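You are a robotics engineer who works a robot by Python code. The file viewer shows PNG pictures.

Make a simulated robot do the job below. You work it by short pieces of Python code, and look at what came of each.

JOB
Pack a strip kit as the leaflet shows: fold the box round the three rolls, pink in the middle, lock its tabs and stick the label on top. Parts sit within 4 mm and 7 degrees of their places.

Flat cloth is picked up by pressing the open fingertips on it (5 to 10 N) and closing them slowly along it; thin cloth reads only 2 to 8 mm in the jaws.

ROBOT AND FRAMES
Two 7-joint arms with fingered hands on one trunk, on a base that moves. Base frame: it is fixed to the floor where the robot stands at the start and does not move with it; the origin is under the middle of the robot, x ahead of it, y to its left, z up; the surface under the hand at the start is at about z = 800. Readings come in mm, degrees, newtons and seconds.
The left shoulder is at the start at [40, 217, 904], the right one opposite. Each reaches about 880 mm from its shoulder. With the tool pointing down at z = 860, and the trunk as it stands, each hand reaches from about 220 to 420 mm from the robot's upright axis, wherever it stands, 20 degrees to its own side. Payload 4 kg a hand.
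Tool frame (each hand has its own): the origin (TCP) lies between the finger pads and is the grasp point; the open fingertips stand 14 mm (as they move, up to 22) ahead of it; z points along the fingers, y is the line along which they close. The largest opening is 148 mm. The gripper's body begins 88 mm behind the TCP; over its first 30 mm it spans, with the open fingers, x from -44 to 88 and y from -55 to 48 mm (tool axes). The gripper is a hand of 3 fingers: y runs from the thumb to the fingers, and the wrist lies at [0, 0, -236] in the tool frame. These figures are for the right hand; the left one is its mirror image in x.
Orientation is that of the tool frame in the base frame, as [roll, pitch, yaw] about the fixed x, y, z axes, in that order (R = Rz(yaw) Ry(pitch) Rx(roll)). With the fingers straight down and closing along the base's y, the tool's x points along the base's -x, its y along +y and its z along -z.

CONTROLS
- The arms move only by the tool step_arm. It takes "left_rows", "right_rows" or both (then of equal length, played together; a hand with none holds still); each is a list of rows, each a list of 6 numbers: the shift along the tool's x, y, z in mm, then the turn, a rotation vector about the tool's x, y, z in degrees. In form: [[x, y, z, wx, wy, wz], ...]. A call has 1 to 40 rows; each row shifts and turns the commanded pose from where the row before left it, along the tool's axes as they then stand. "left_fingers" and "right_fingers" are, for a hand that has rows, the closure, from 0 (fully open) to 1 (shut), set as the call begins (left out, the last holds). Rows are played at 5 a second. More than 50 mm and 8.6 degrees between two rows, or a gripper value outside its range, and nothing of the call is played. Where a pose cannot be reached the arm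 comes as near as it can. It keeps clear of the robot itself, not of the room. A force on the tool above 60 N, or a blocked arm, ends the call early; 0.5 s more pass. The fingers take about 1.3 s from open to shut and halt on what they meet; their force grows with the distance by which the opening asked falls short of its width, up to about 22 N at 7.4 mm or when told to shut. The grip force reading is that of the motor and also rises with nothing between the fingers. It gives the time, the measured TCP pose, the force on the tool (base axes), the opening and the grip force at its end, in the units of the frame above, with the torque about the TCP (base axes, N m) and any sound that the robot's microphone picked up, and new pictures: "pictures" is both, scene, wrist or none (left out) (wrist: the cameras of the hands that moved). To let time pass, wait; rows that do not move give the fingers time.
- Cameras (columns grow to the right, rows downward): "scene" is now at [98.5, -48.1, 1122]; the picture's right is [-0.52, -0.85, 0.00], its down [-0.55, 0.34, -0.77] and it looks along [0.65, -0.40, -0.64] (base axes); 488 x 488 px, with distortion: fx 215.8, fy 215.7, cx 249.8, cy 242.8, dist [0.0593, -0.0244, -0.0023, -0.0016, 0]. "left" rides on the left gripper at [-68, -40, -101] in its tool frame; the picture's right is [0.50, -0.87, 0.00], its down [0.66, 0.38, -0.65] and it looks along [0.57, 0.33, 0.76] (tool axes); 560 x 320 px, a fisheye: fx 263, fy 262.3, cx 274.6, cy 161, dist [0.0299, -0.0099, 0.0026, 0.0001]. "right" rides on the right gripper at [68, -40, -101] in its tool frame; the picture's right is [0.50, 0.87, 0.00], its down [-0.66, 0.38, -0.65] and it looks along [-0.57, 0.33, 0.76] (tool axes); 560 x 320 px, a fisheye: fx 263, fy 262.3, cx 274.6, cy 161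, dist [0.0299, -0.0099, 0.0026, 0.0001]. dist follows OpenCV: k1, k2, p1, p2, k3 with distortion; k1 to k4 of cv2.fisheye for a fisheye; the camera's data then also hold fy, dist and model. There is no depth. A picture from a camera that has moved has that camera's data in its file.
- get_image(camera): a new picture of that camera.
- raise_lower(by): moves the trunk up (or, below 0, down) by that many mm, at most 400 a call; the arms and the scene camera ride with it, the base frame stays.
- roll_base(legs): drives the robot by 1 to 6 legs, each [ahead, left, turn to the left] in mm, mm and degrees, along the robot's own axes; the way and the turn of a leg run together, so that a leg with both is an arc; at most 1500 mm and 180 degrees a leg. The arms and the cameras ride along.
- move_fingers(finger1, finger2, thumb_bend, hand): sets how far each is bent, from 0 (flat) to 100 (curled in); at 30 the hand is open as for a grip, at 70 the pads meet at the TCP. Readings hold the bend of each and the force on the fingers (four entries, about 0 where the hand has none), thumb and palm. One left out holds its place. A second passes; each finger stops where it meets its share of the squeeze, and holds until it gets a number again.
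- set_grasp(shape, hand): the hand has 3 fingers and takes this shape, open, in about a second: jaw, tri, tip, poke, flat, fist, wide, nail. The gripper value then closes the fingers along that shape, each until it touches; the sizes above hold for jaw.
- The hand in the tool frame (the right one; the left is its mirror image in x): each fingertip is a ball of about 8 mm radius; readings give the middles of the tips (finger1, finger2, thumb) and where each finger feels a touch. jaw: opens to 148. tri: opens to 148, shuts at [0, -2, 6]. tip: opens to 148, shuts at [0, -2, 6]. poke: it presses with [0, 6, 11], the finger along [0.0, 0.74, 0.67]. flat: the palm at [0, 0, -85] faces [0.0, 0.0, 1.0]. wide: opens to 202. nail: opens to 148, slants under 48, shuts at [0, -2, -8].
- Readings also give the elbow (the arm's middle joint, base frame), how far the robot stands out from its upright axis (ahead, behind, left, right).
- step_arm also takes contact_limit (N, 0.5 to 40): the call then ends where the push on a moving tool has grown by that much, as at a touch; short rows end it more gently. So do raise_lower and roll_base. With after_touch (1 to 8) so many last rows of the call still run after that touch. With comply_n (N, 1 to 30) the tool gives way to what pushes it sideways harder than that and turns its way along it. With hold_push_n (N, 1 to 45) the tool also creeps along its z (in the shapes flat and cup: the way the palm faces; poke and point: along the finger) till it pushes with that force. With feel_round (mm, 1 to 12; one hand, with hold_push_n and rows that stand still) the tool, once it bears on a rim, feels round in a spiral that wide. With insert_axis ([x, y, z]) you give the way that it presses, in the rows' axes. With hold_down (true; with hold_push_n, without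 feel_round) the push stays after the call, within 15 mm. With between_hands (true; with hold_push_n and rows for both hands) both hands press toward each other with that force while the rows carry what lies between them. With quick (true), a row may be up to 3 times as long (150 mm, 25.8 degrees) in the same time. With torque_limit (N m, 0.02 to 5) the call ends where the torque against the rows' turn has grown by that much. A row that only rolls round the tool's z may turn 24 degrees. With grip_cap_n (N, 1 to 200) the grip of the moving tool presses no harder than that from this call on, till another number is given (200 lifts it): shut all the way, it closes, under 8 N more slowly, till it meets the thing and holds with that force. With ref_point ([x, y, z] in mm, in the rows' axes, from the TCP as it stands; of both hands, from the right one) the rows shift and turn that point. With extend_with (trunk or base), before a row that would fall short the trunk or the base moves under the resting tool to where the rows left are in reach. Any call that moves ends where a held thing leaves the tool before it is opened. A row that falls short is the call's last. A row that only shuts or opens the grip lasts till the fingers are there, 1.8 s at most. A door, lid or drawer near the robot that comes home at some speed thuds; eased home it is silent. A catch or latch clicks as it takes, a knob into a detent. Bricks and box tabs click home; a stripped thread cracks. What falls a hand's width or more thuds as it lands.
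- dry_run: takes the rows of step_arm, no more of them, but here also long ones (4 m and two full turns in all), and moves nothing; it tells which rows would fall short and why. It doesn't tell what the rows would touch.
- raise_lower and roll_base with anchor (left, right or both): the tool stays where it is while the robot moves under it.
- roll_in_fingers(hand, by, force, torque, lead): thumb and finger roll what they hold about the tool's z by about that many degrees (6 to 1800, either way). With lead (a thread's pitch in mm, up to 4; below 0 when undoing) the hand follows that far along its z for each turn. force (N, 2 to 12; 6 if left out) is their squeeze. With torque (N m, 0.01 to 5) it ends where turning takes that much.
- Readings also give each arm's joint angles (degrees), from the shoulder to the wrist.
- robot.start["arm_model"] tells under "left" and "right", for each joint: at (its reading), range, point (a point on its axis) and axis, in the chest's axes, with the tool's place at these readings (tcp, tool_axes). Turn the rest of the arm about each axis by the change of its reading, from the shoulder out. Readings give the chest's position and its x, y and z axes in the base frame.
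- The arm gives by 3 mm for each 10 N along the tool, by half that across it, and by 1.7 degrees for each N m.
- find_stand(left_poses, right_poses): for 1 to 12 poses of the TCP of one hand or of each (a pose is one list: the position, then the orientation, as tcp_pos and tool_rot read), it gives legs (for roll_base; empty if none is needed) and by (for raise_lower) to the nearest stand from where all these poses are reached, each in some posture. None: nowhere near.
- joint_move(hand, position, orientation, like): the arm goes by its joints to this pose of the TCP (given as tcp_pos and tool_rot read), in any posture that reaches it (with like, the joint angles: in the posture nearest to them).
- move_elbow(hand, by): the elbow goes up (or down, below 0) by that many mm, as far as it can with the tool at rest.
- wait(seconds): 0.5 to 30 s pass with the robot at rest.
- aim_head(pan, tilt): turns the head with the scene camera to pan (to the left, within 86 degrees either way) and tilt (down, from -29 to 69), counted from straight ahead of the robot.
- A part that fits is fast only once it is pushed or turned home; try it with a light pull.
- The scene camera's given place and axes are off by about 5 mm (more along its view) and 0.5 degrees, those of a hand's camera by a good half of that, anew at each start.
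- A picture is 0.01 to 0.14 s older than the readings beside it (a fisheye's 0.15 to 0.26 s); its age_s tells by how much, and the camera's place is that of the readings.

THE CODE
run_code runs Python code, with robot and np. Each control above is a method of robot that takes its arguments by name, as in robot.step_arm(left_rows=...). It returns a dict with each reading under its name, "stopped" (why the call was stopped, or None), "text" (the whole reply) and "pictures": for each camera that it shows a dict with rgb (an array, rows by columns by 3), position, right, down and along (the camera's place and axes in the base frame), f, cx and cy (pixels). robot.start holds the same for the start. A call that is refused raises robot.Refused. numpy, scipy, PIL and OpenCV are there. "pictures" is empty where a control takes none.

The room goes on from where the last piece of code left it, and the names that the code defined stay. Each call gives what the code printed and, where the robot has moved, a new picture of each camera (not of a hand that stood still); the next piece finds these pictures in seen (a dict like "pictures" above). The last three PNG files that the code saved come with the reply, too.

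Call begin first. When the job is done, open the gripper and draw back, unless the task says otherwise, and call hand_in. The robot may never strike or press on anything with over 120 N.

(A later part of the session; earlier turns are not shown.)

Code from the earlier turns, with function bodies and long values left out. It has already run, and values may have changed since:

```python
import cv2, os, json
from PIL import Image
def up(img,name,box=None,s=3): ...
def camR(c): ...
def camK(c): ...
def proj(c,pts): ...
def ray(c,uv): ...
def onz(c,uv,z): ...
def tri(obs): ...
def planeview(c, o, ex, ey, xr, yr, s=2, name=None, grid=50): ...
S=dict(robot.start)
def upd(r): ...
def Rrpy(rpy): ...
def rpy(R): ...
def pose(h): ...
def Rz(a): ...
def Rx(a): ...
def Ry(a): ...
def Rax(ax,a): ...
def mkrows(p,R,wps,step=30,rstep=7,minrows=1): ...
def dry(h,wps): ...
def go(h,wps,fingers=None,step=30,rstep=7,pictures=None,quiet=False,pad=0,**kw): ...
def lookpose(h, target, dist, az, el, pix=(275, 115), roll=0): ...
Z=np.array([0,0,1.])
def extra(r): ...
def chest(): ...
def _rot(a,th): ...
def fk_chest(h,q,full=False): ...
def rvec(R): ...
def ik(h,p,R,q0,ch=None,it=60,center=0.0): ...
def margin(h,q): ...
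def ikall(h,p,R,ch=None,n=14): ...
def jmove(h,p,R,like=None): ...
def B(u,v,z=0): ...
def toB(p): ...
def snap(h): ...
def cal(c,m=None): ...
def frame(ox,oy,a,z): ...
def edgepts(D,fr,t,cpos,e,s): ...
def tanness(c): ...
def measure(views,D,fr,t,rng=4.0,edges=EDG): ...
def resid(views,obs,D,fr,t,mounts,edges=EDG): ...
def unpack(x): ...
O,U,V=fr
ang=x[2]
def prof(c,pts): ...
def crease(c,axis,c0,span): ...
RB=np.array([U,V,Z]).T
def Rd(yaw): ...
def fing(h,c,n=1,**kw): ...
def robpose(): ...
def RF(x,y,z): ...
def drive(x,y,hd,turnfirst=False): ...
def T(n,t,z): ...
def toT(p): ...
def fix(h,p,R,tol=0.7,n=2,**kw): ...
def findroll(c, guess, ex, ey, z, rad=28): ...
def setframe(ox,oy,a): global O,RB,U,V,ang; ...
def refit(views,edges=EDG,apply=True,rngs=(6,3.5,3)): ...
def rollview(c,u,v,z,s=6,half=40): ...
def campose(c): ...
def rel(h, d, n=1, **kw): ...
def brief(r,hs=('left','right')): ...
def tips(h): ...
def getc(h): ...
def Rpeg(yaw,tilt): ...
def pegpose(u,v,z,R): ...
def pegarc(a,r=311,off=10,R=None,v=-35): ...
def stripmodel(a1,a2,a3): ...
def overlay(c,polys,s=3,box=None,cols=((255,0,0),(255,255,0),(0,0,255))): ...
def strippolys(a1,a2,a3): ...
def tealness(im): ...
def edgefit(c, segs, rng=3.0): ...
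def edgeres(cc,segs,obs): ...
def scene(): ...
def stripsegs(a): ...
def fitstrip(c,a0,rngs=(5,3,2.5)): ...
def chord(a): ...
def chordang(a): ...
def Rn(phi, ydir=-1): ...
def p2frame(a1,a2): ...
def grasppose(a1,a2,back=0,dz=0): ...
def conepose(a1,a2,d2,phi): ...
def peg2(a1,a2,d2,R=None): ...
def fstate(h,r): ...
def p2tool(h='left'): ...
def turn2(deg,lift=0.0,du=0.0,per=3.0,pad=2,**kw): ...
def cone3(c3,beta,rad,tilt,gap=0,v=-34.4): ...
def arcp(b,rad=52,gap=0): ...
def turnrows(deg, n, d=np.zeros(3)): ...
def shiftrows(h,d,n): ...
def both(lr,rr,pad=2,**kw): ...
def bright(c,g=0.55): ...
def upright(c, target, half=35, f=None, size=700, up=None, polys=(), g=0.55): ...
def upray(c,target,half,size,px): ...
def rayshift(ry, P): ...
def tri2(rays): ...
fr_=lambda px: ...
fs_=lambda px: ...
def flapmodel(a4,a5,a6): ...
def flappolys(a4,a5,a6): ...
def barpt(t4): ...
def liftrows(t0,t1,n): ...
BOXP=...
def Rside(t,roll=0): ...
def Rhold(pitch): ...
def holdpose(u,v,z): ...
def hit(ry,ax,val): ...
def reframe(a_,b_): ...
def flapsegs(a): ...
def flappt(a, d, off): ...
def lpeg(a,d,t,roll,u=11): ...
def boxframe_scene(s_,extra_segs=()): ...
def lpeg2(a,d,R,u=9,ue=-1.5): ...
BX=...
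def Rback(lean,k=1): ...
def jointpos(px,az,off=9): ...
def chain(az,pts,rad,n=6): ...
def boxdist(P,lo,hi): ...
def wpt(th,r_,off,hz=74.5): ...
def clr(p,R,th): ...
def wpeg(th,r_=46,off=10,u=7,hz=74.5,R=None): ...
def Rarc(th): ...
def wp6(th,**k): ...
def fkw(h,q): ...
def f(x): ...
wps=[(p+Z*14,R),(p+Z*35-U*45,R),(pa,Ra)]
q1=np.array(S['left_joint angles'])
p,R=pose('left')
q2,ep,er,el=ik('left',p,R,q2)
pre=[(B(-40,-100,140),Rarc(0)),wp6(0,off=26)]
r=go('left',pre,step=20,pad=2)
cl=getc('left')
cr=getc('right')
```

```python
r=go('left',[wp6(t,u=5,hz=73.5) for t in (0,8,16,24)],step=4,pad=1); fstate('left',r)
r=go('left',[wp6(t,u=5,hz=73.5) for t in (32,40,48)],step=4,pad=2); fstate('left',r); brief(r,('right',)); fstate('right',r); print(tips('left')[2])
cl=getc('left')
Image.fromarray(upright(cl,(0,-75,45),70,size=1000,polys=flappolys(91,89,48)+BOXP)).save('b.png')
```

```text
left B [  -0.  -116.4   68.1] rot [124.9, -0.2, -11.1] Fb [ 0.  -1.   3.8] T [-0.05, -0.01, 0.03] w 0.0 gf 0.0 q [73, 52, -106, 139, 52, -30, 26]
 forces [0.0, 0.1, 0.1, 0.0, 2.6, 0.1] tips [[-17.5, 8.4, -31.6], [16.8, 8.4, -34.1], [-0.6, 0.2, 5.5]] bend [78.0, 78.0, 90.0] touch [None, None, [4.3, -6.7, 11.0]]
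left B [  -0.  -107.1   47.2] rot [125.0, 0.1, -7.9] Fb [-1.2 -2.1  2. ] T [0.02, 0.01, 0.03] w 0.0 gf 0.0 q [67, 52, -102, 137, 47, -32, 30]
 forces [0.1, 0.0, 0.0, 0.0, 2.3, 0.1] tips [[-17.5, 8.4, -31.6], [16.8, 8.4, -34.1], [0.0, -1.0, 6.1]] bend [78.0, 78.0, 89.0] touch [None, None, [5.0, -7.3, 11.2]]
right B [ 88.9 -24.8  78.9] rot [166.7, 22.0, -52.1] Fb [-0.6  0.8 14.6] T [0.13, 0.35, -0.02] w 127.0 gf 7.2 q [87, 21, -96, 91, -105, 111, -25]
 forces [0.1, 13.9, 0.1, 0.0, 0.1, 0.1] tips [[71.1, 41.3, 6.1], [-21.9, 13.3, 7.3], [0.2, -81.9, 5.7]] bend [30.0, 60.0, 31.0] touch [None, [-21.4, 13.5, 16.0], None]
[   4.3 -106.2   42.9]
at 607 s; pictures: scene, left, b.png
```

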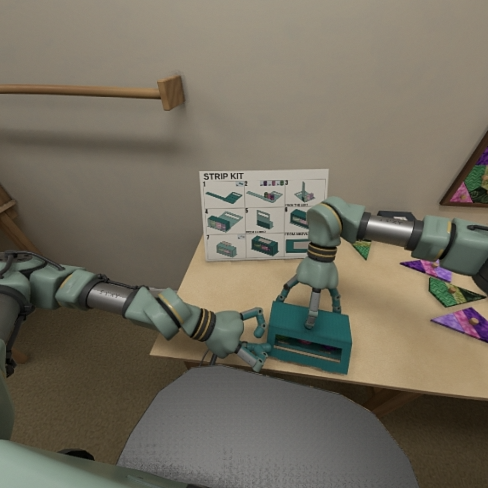

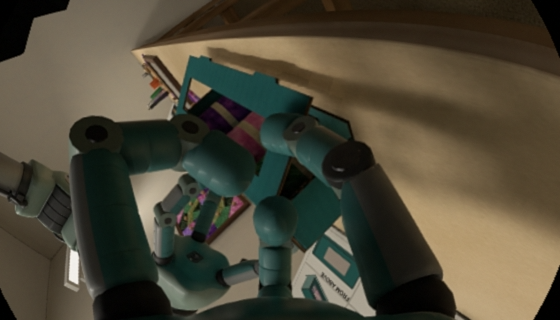

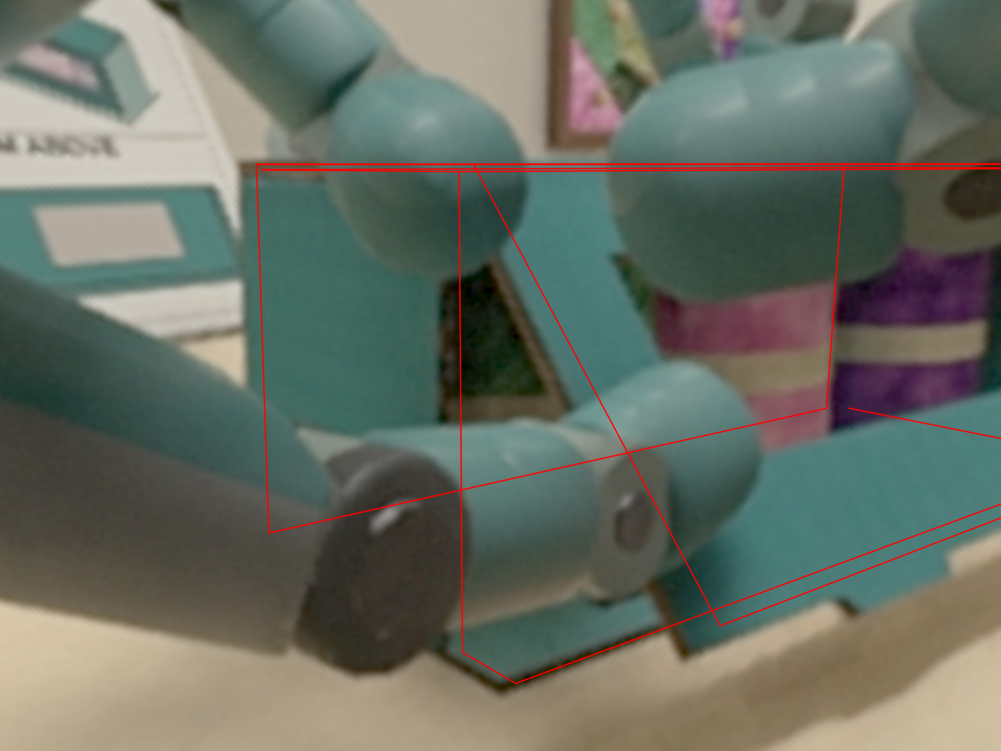

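```python
r=go('left',[wp6(t,u=5,hz=73.5) for t in (55,61,66)],step=3,pad=1); fstate('left',r)
r=both(shiftrows('left',Z*3.5,4),shiftrows('right',Z*6.5,4),pad=3); fstate('left',r); fstate('right',r); print(tips('left')[2],tips('right'))
cl=getc('left'); cr=getc('right')
Image.fromarray(upright(cl,(20,-75,30),55,size=1000,polys=flappolys(91,86,72)+BOXP)).save('b.png')
Image.fromarray(overlay(bright(cr),flappolys(91,89,72)+BX,s=2,cols=((255,0,0),))).save('a.png')
```

```text
left B [  0.1 -99.4  38.9] rot [124.8, 0.1, -3.7] Fb [-0. -2.  1.] T [-0.07, -0.03, -0.01] w 0.0 gf 0.1 q [61, 52, -98, 137, 43, -35, 36]
 forces [0.0, 0.0, 0.0, 0.1, 2.0, 0.0] tips [[-17.5, 8.4, -31.6], [16.8, 8.4, -34.1], [-0.1, -0.3, 4.4]] bend [78.0, 78.0, 89.0] touch [None, None, [5.4, 1.4, 11.8]]
left B [  0.1 -98.3  43.2] rot [124.8, 0.1, -3.7] Fb [ 0.1 -0.8  0.5] T [-0.02, 0.01, 0.0] w 0.0 gf 0.0 q [62, 52, -98, 137, 43, -36, 36]
right B [ 89.5 -24.7  78.9] rot [167.0, 21.3, -52.1] Fb [ 0.1 -0.8 -0.4] T [-0.04, 0.01, -0.05] w 127.6 gf 0.5 q [87, 21, -96, 92, -105, 111, -24]
 forces [0.0, 0.0, 0.0, 0.0, 0.9, 0.1] tips [[-17.5, 8.4, -31.6], [16.8, 8.4, -34.1], [0.0, -0.5, 6.0]] bend [78.0, 78.0, 89.0] touch [None, None, [5.8, -5.1, 12.1]]
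 forces [0.0, 0.0, 0.0, 0.0, 0.6, 0.0] tips [[71.1, 41.3, 6.1], [-23.0, 13.8, 6.1], [0.2, -81.9, 5.7]] bend [30.0, 60.0, 31.0] touch [None, None, [-5.9, -79.2, 8.8]]
[  4.6 -97.1  39.4] [[161.    9.4  56.2]
 [ 89.8 -51.6  84.6]
 [ 18.9  10.7  56.5]]
at 612 s; pictures: scene, left, b.png, a.png
```

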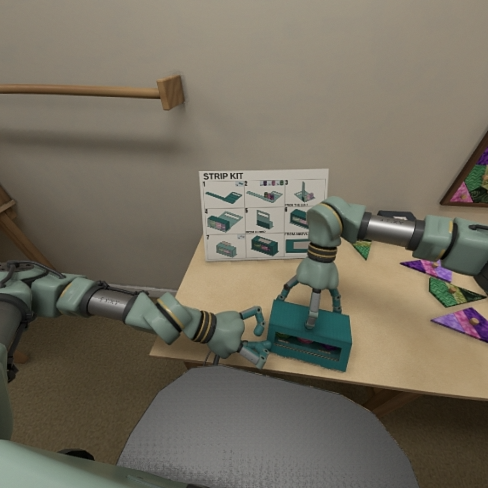

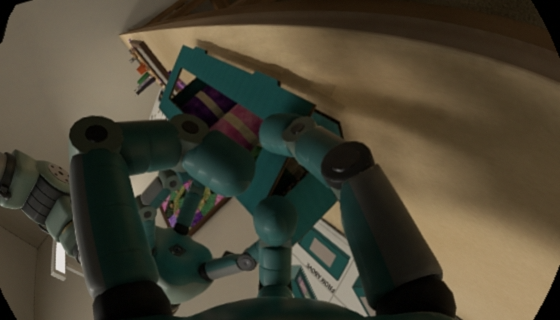

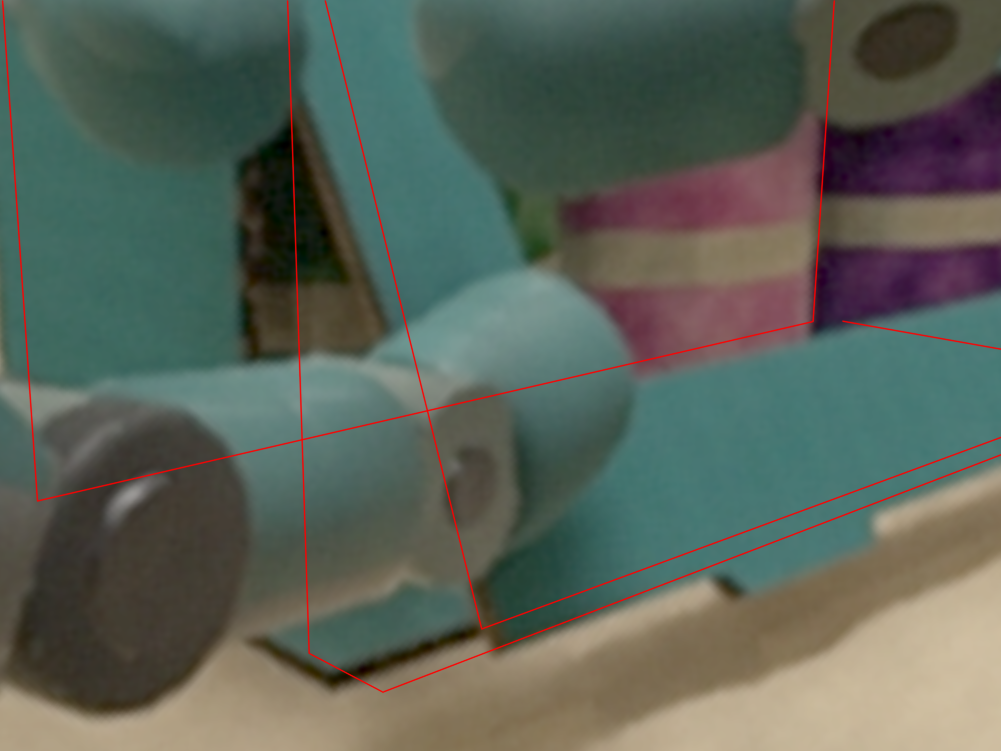

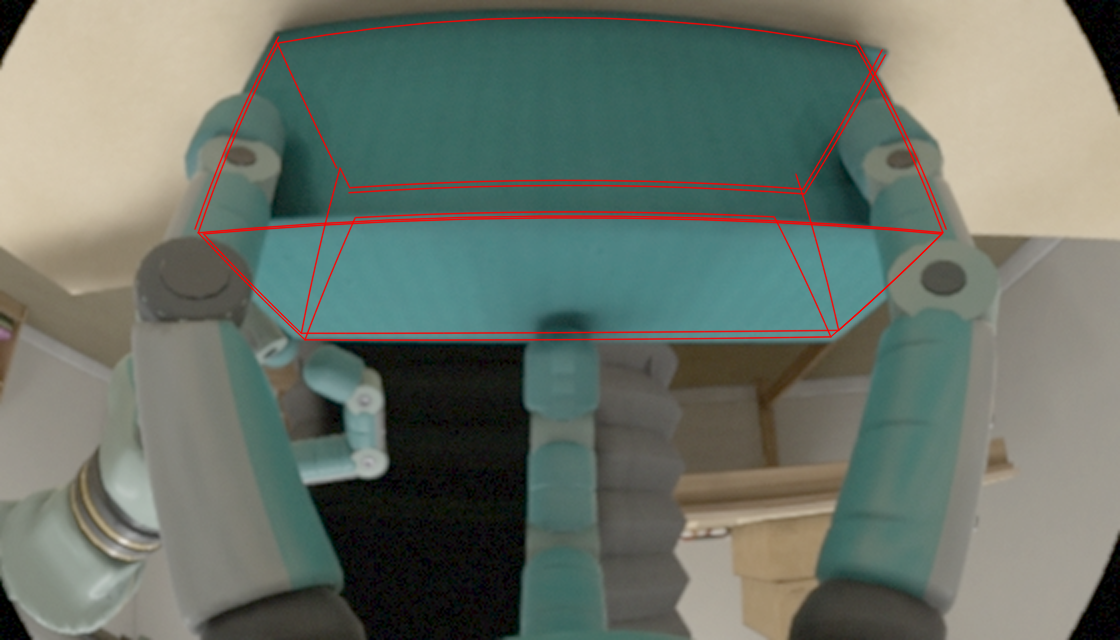

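```python
o2=B(0,3.6,0); setframe(o2[0],o2[1],ang-1.1)
r=both(shiftrows('left',Z*0.5+V*9,5),shiftrows('right',Z*2.0,5),pad=2); fstate('left',r); fstate('right',r); print(tips('left')[2],tips('right'))
cl=getc('left'); cr=getc('right')
Image.fromarray(upright(cl,(30,-78,15),45,size=1000,polys=flappolys(91,88,78)+BOXP)).save('b.png')
Image.fromarray(overlay(bright(cr),flappolys(91,89,78)+BX,s=2,cols=((255,0,0),))).save('a.png')
```

```text
left B [  2.3 -93.8  43.4] rot [124.8, 0.2, -3.7] Fb [ 0.3 -1.2 -0.4] T [0.0, 0.01, -0.07] w 0.0 gf 0.0 q [63, 51, -98, 136, 45, -34, 34]
right B [ 89.5 -25.1  81.7] rot [166.9, 21.3, -52.3] Fb [-0.   1.3 -0.7] T [-0.08, 0.0, -0.13] w 128.0 gf 1.2 q [88, 21, -96, 92, -105, 111, -24]
 forces [0.0, 0.1, 0.0, 0.1, 1.7, 0.0] tips [[-17.5, 8.4, -31.6], [16.8, 8.4, -34.1], [0.0, -0.5, 6.0]] bend [78.0, 78.0, 90.0] touch [None, None, [3.9, 1.5, 15.1]]
 forces [0.0, 0.1, 0.0, 0.0, 1.7, 0.0] tips [[71.1, 41.3, 6.1], [-23.0, 13.8, 6.1], [0.1, -83.5, 6.0]] bend [30.0, 60.0, 31.0] touch [None, None, [-5.3, -79.7, 9.3]]
[  6.7 -92.5  39.6] [[160.5  10.2  59.1]
 [ 90.2 -52.   87.4]
 [ 16.9   9.7  58.6]]
at 613 s; pictures: scene, left, b.png, a.png
```

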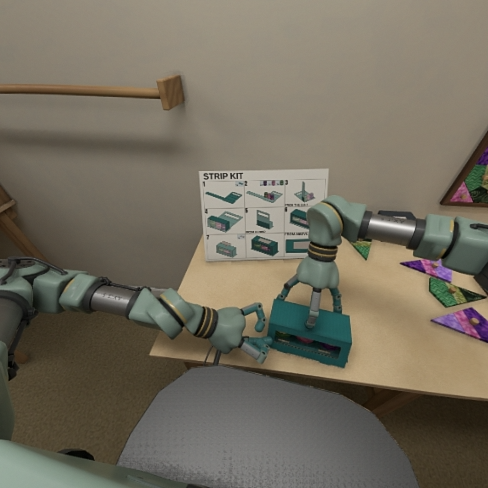

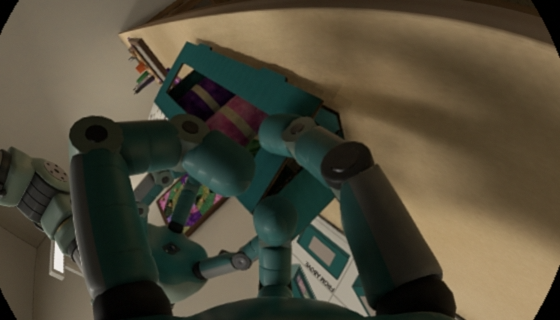

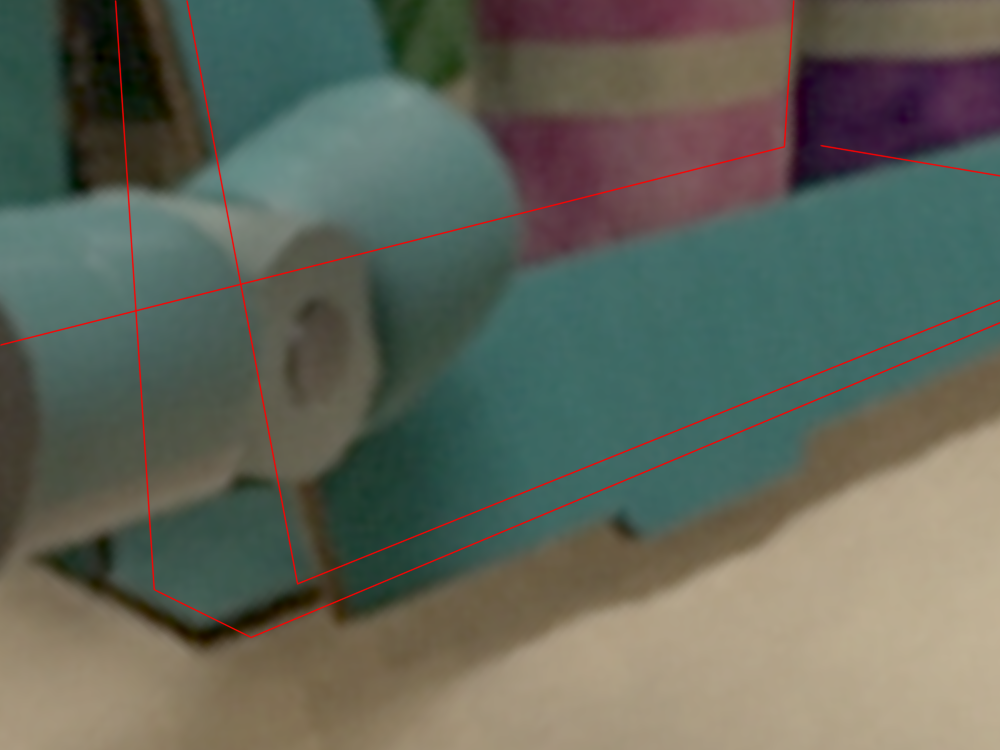

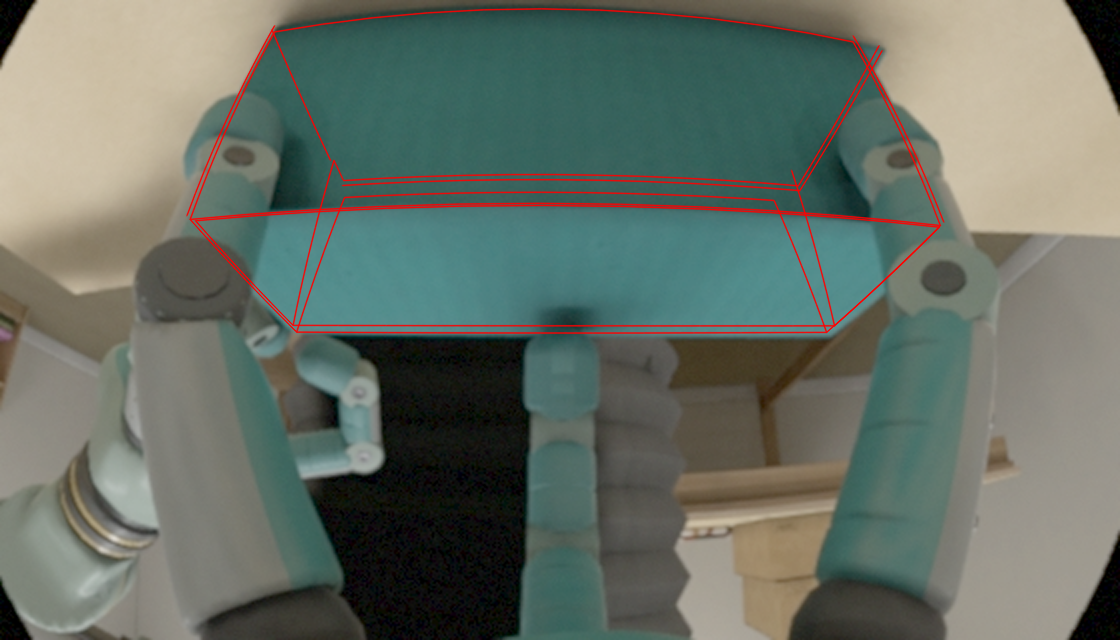

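```python
A=((30,-78,15),45,1000)
c0=hit(upray(cl,*A,(203,648)),2,0); print('base corner',c0,'panel corner',hit(upray(cl,*A,(342,622)),0,c0[0])-c0,'tab',hit(upray(cl,*A,(638,540)),0,c0[0]+29)-c0)
r=rel('left',V*5+Z*0.5,4,pad=2); brief(r); fstate('left',r); fstate('right',r); print(tips('left')[2],tips('right'))
cl=getc('left')
Image.fromarray(upright(cl,(30,-78,15),45,size=1000,polys=())).save('b.png')
```

```text
base corner [ -3.9 -77.4   0. ] panel corner [  0.  -17.1   8.1] tab [ 29.  -21.    6.6]
left B [  2.9 -90.   44. ] rot [124.8, 0.2, -3.7] Fb [-0.5 -1.3 -0.9] T [0.01, 0.0, -0.03] w 0.0 gf 0.0 q [64, 51, -99, 135, 45, -33, 34]
right B [ 89.7 -25.1  81.8] rot [166.9, 21.3, -52.4] Fb [-0.1  2.3 -1.3] T [-0.04, 0.01, -0.16] w 128.2 gf 0.8 q [88, 21, -96, 92, -105, 111, -24]
 forces [0.0, 0.0, 0.0, 0.0, 1.9, 0.0] tips [[-17.5, 8.4, -31.6], [16.8, 8.4, -34.1], [0.4, 0.0, 5.5]] bend [78.0, 78.0, 88.0] touch [None, None, [5.0, 1.1, 14.5]]
 forces [0.0, 0.0, 0.0, 0.0, 2.0, 0.0] tips [[71.1, 41.3, 6.1], [-23.0, 13.8, 6.1], [0.1, -83.5, 6.0]] bend [30.0, 60.0, 31.0] touch [None, None, [-5.2, -81.4, 9.0]]
[  7.1 -88.3  40.9] [[160.8  10.1  59.2]
 [ 90.4 -52.   87.5]
 [ 17.2   9.8  58.7]]
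at 615 s; pictures: scene, left, b.png
```

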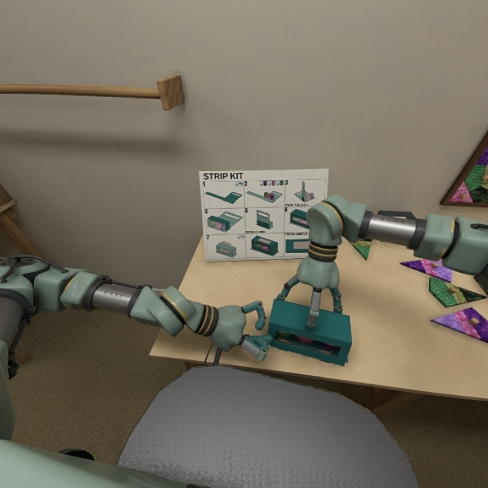

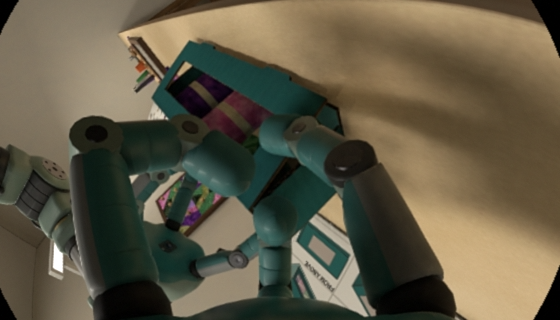

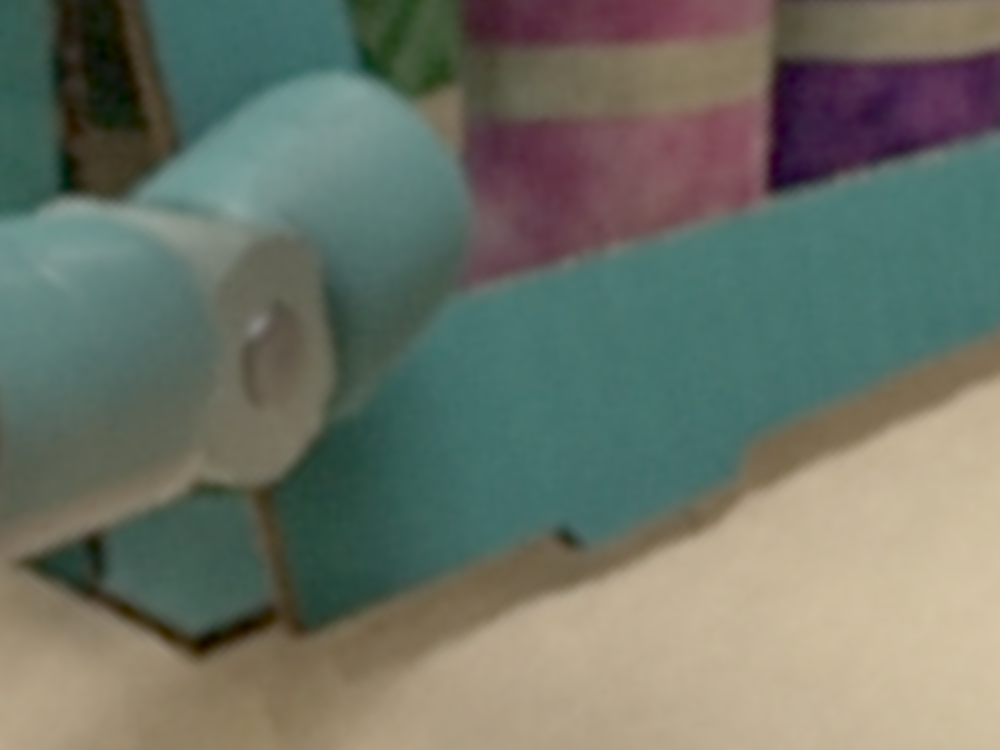

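```python
def look6(name='b.png'):
    global cl
    cl=getc('left'); im=upright(cl,*A[:2],size=1000,polys=()); im2=upright(cl,(0,-45,70),35,size=500,polys=())
    out=np.zeros((750,1500,3),np.uint8); out[:,:1000]=im; out[:375,1000:]=im2[:375]; 
    cr=getc('right'); out[375:375+285,1000:]=cv2.resize(bright(cr)['rgb'],(500,285))
    Image.fromarray(out).save(name)
r=rel('left',V*3.5+Z*4,5,pad=2); brief(r); fstate('left',r); fstate('right',r); print(tips('left')[2],tips('right'))
look6()
```

```text
left B [  1.4 -84.6  46.2] rot [125.0, 0.2, -3.8] Fb [ 0.8 -1.2 -1.1] T [-0.02, 0.03, -0.03] w 0.0 gf 0.0 q [65, 51, -99, 135, 47, -33, 34]
right B [ 89.7 -25.   81.8] rot [166.9, 21.3, -52.4] Fb [ 0.3  2.3 -0.1] T [-0.1, 0.02, -0.17] w 128.2 gf 0.8 q [88, 21, -96, 92, -105, 111, -24]
 forces [0.0, 0.0, 0.0, 0.0, 2.1, 0.0] tips [[-17.5, 8.4, -31.6], [16.8, 8.4, -34.1], [-0.7, 0.1, 5.7]] bend [78.0, 78.0, 90.0] touch [None, None, [5.2, 1.3, 16.0]]
 forces [0.0, 0.0, 0.0, 0.0, 2.2, 0.0] tips [[71.1, 41.3, 6.1], [-23.0, 13.8, 6.1], [0.1, -83.5, 6.0]] bend [30.0, 60.0, 31.0] touch [None, None, [-4.9, -80.1, 8.2]]
[  6.1 -84.   43. ] [[160.7  10.2  59.2]
 [ 90.3 -51.9  87.5]
 [ 17.1   9.9  58.7]]
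Traceback (most recent call last):
  File "code123", line 8, in <module>
    look6()
    ~~~~~^^
  File "code123", line 4, in look6
    out=np.zeros((750,1500,3),np.uint8); out[:,:1000]=im; out[:375,1000:]=im2[:375];
                                                          ~~~^^^^^^^^^^^^
ValueError: could not broadcast input array from shape (375,501,3) into shape (375,500,3)
at 616 s; pictures: scene, left
```

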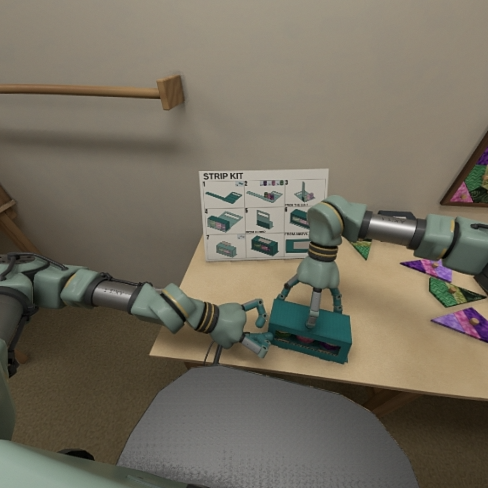

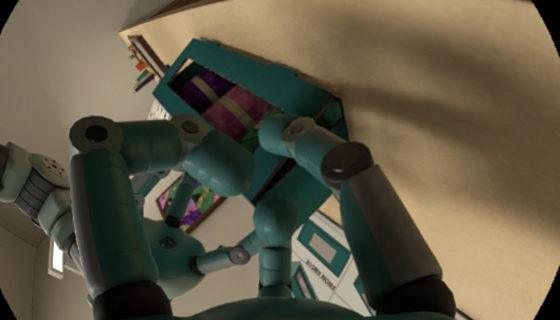

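```python
def look6(name='b.png'):
    global cl,cr
    cl=getc('left'); im=upright(cl,*A[:2],size=1000,polys=()); im2=upright(cl,(0,-35,70),45,size=500,polys=())
    out=np.zeros((750,1500,3),np.uint8); out[:,:1000]=im[:750,:1000]; out[:375,1000:]=im2[:375,:500]
    cr=getc('right'); out[375:375+285,1000:]=cv2.resize(bright(cr)['rgb'],(500,285))
    Image.fromarray(out).save(name)
look6()
```

```text
at 616 s; pictures: b.png
```

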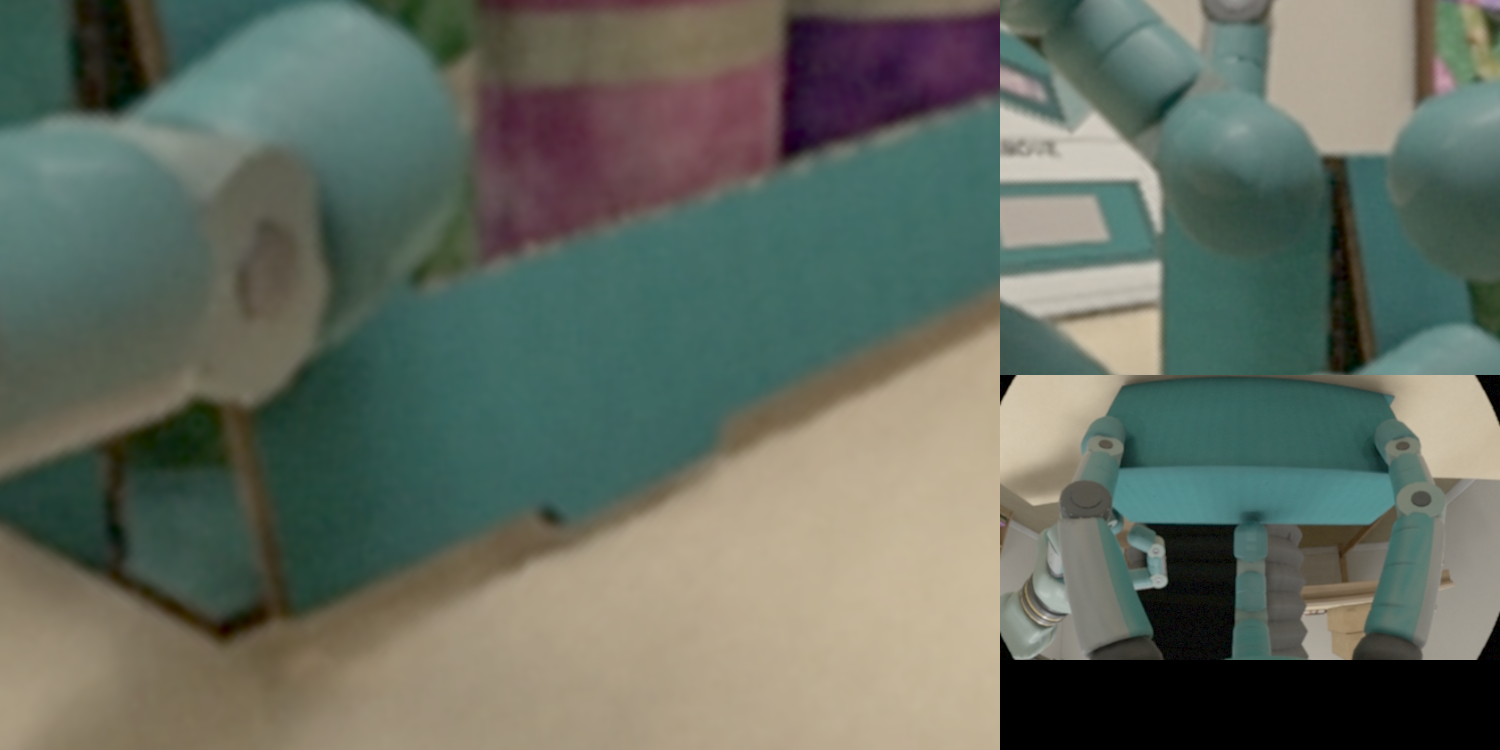

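```python
c0=hit(upray(cl,*A,(222,645)),2,0); print('base corner',c0,'panel corner',hit(upray(cl,*A,(288,617)),0,c0[0])-c0,'tab',hit(upray(cl,*A,(567,528)),0,c0[0]+29)-c0)
r=rel('left',V*4+Z*0.5,5,pad=2); brief(r); fstate('left',r); fstate('right',r); print(tips('left')[2],tips('right'))
look6()
```

```text
base corner [ -1.7 -76.    0. ] panel corner [ 0.  -8.4  5.6] tab [ 29.  -12.3   4.1]
left B [  1.8 -80.8  46.8] rot [125.0, 0.2, -3.8] Fb [ 0.4 -2.9 -0.5] T [0.02, 0.02, -0.02] w 0.0 gf 0.2 q [66, 51, -100, 134, 47, -33, 33]
right B [ 89.7 -24.9  81.8] rot [166.9, 21.3, -52.4] Fb [ 0.3  3.3 -1.5] T [-0.08, 0.0, -0.2] w 128.5 gf 1.6 q [88, 21, -96, 92, -105, 111, -24]
 forces [0.0, 0.1, 0.0, 0.0, 2.5, 0.0] tips [[-17.5, 8.4, -31.6], [16.8, 8.4, -34.1], [-0.7, 0.1, 5.7]] bend [78.0, 78.0, 89.0] touch [None, None, [4.6, 1.5, 14.0]]
 forces [0.0, 0.0, 0.0, 0.0, 2.7, 0.1] tips [[71.1, 41.3, 6.1], [-23.0, 13.8, 6.1], [-0.1, -84.0, 6.3]] bend [30.0, 60.0, 31.0] touch [None, None, [-4.4, -81.6, 7.8]]
[  6.5 -80.1  43.6] [[160.8  10.3  59.2]
 [ 90.4 -51.8  87.5]
 [ 16.7   9.9  58.4]]
at 618 s; pictures: scene, left, b.png
```

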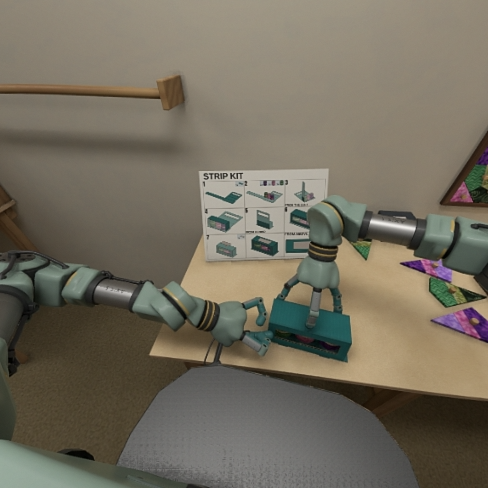

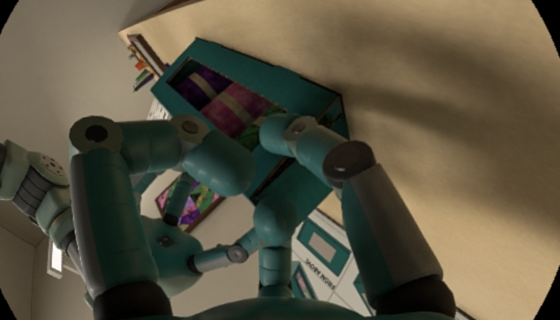

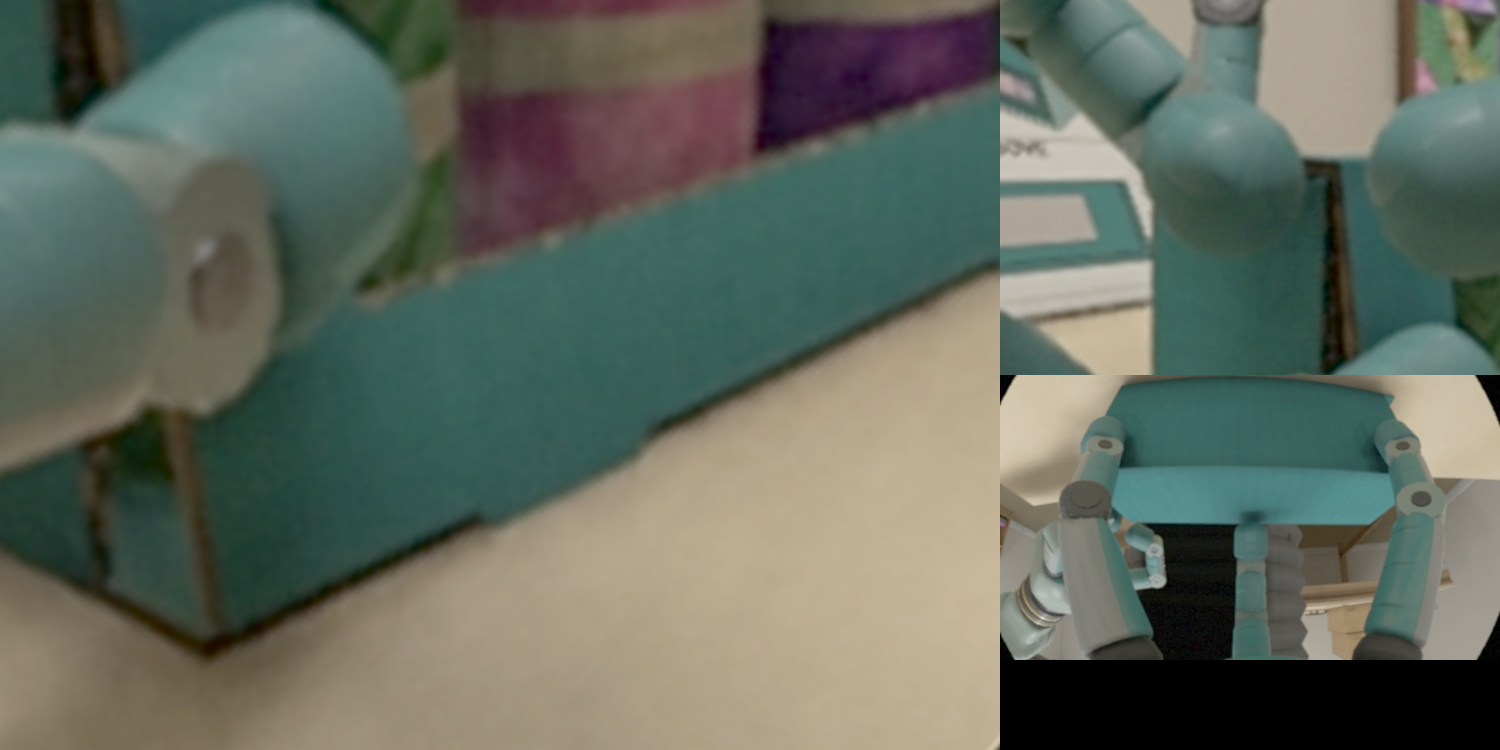

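```python
for i in range(3):
    r=rel('left',V*1.8,2,pad=2); print(i,tips('left')[2],S['left_finger forces'][4],S['right_finger forces'],extra(r),r.get('heard'))
    if r.get('heard') or S['left_finger forces'][4]>5.5: break
look6()
```

```text
0 [  6.1 -78.2  43.3] 3.8 [0.1, 0.0, 0.1, 0.0, 3.4, 0.0] [] None
1 [  4.8 -77.7  44.9] 4.6 [0.0, 0.1, 0.0, 0.0, 4.2, 0.1] [] None
2 [  6.4 -76.2  44.4] 6.2 [0.2, 0.0, 0.1, 0.0, 5.2, 0.1] [] None
at 621 s; pictures: scene, left, b.png
```

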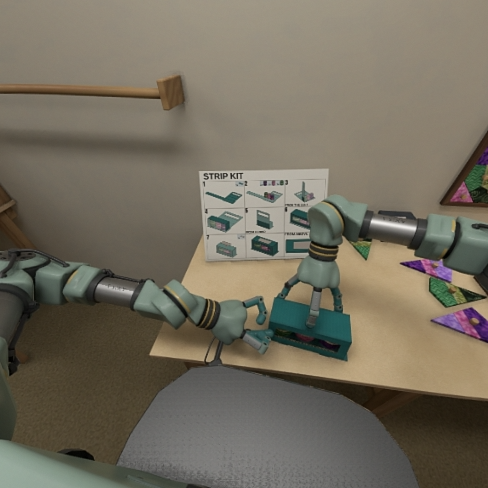

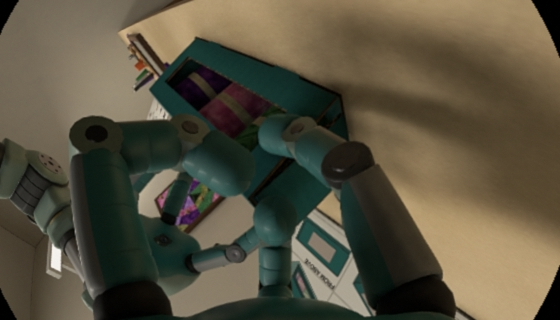

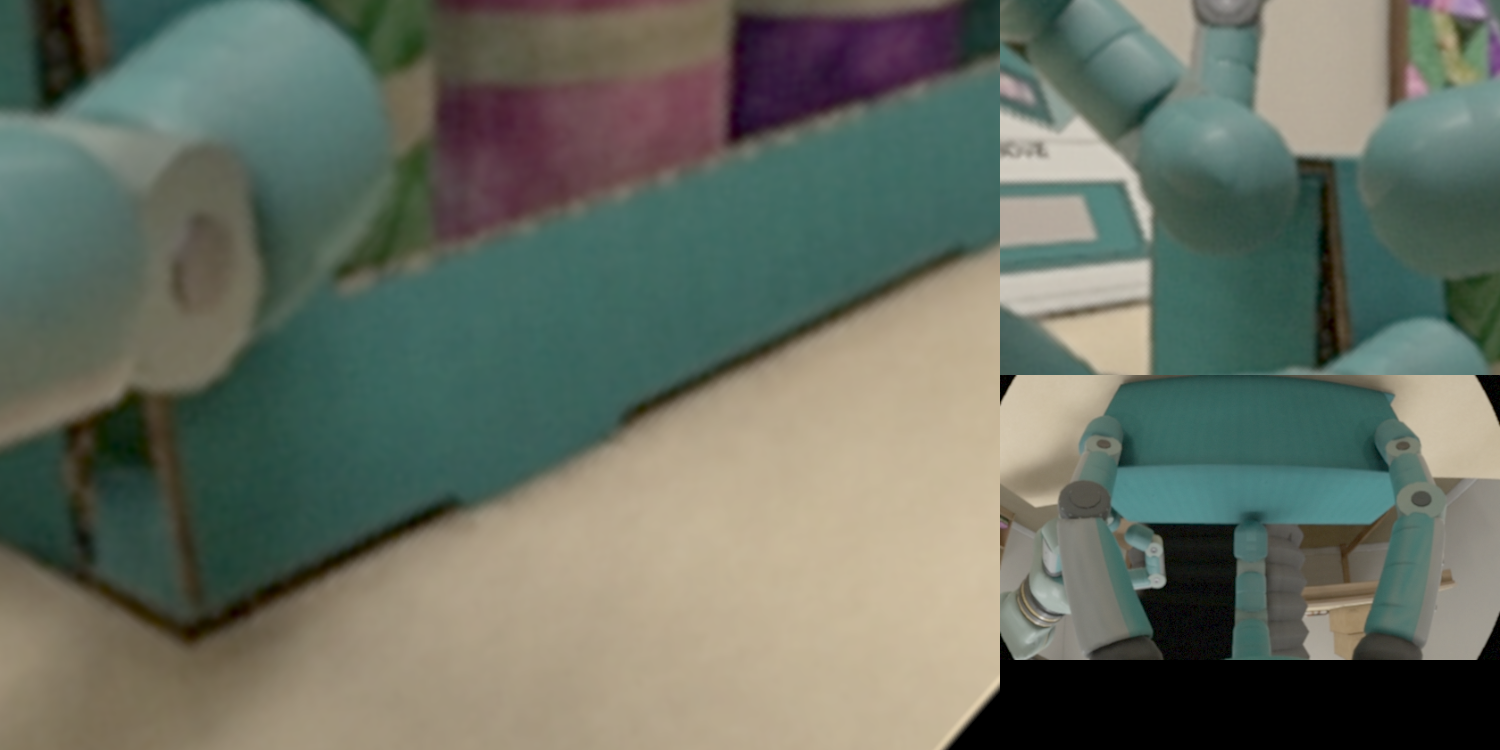

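```python
for i in range(3):
    r=rel('left',Z*1.6,2,pad=2); print(i,tips('left')[2],S['left_finger forces'][4],S['right_finger forces'],RB.T@np.array(S['left_wrist_force']),extra(r),r.get('heard'))
    if r.get('heard') or S['left_finger forces'][4]<3.0: break
look6()
```

```text
0 [  4.8 -75.3  45.6] 6.0 [0.3, 0.0, 0.1, 0.1, 5.5, 0.0] [-0.1 -5.4 -1.4] [] None
1 [  5.7 -74.3  46.4] 5.5 [0.3, 0.0, 0.0, 0.0, 5.3, 0.1] [-0.6 -4.4 -1.2] [] None
2 [  4.9 -72.   49.3] 2.2 [0.3, 0.3, 0.1, 0.0, 2.4, 0.0] [-0.4 -2.4 -0.1] [] None
at 624 s; pictures: scene, left, b.png
```

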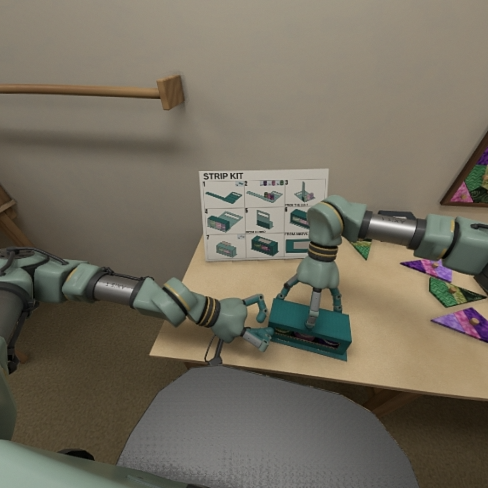

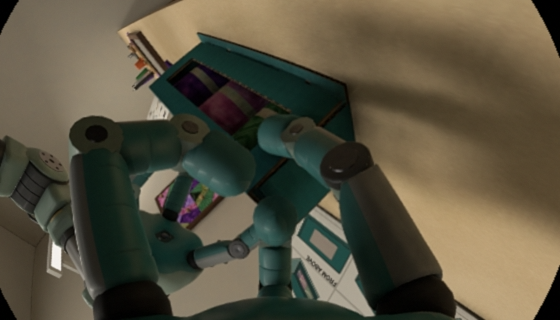

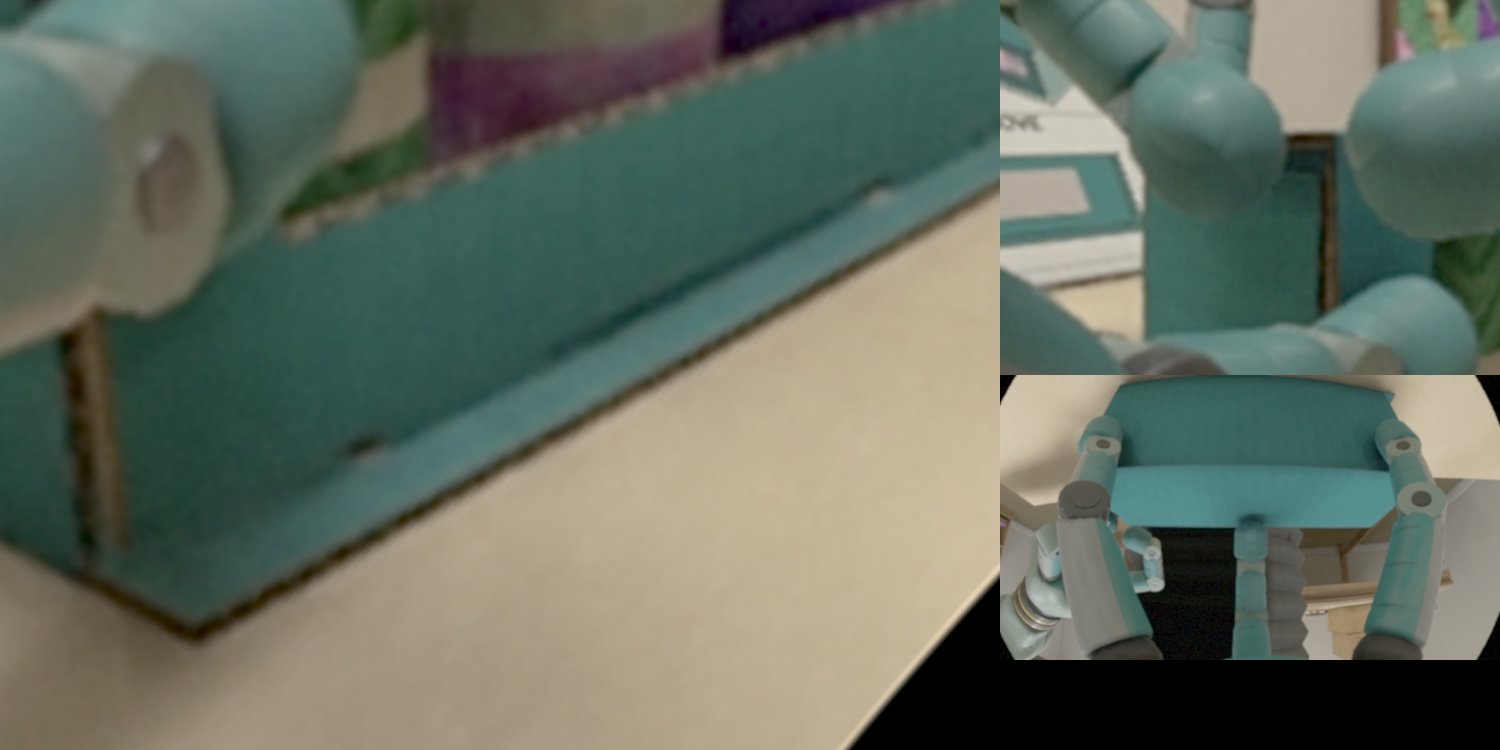

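```python
r=rel('left',V*0.8,1,pad=2); print(S['left_finger forces'][4],r.get('heard'))
for i in range(4):
    r=upd(robot.step_arm(left_rows=shiftrows('left',-Z*(1.8 if i<2 else 0.0),2)+[[0]*6]*2,right_rows=shiftrows('right',-Z*2.2,2)+[[0]*6]*2))
    print(i,tips('left')[2],tips('right')[1],S['left_finger forces'][4],S['right_finger forces'],extra(r),r.get('heard'))
    if S['right_finger forces'][1]>12: break
look6()
```

```text
2.4 None
0 [  6.9 -72.3  49.6] [ 89.9 -51.7  86.5] 2.9 [0.2, 0.6, 0.0, 0.0, 2.9, 0.1] [] None
1 [  6.4 -73.   46.2] [ 92.  -52.3  85.8] 2.7 [0.2, 2.3, 0.0, 0.1, 2.8, 0.0] ['heard: click, click'] click, click
2 [  6.6 -73.2  46. ] [ 87.8 -52.9  85.2] 2.8 [0.1, 8.2, 0.1, 0.1, 2.6, 0.0] [] None
3 [  6.8 -73.1  45.9] [ 86.6 -52.1  84.6] 2.4 [0.2, 10.6, 0.0, 0.0, 2.7, 0.0] [] None
at 629 s; pictures: scene, right, left, b.png
```

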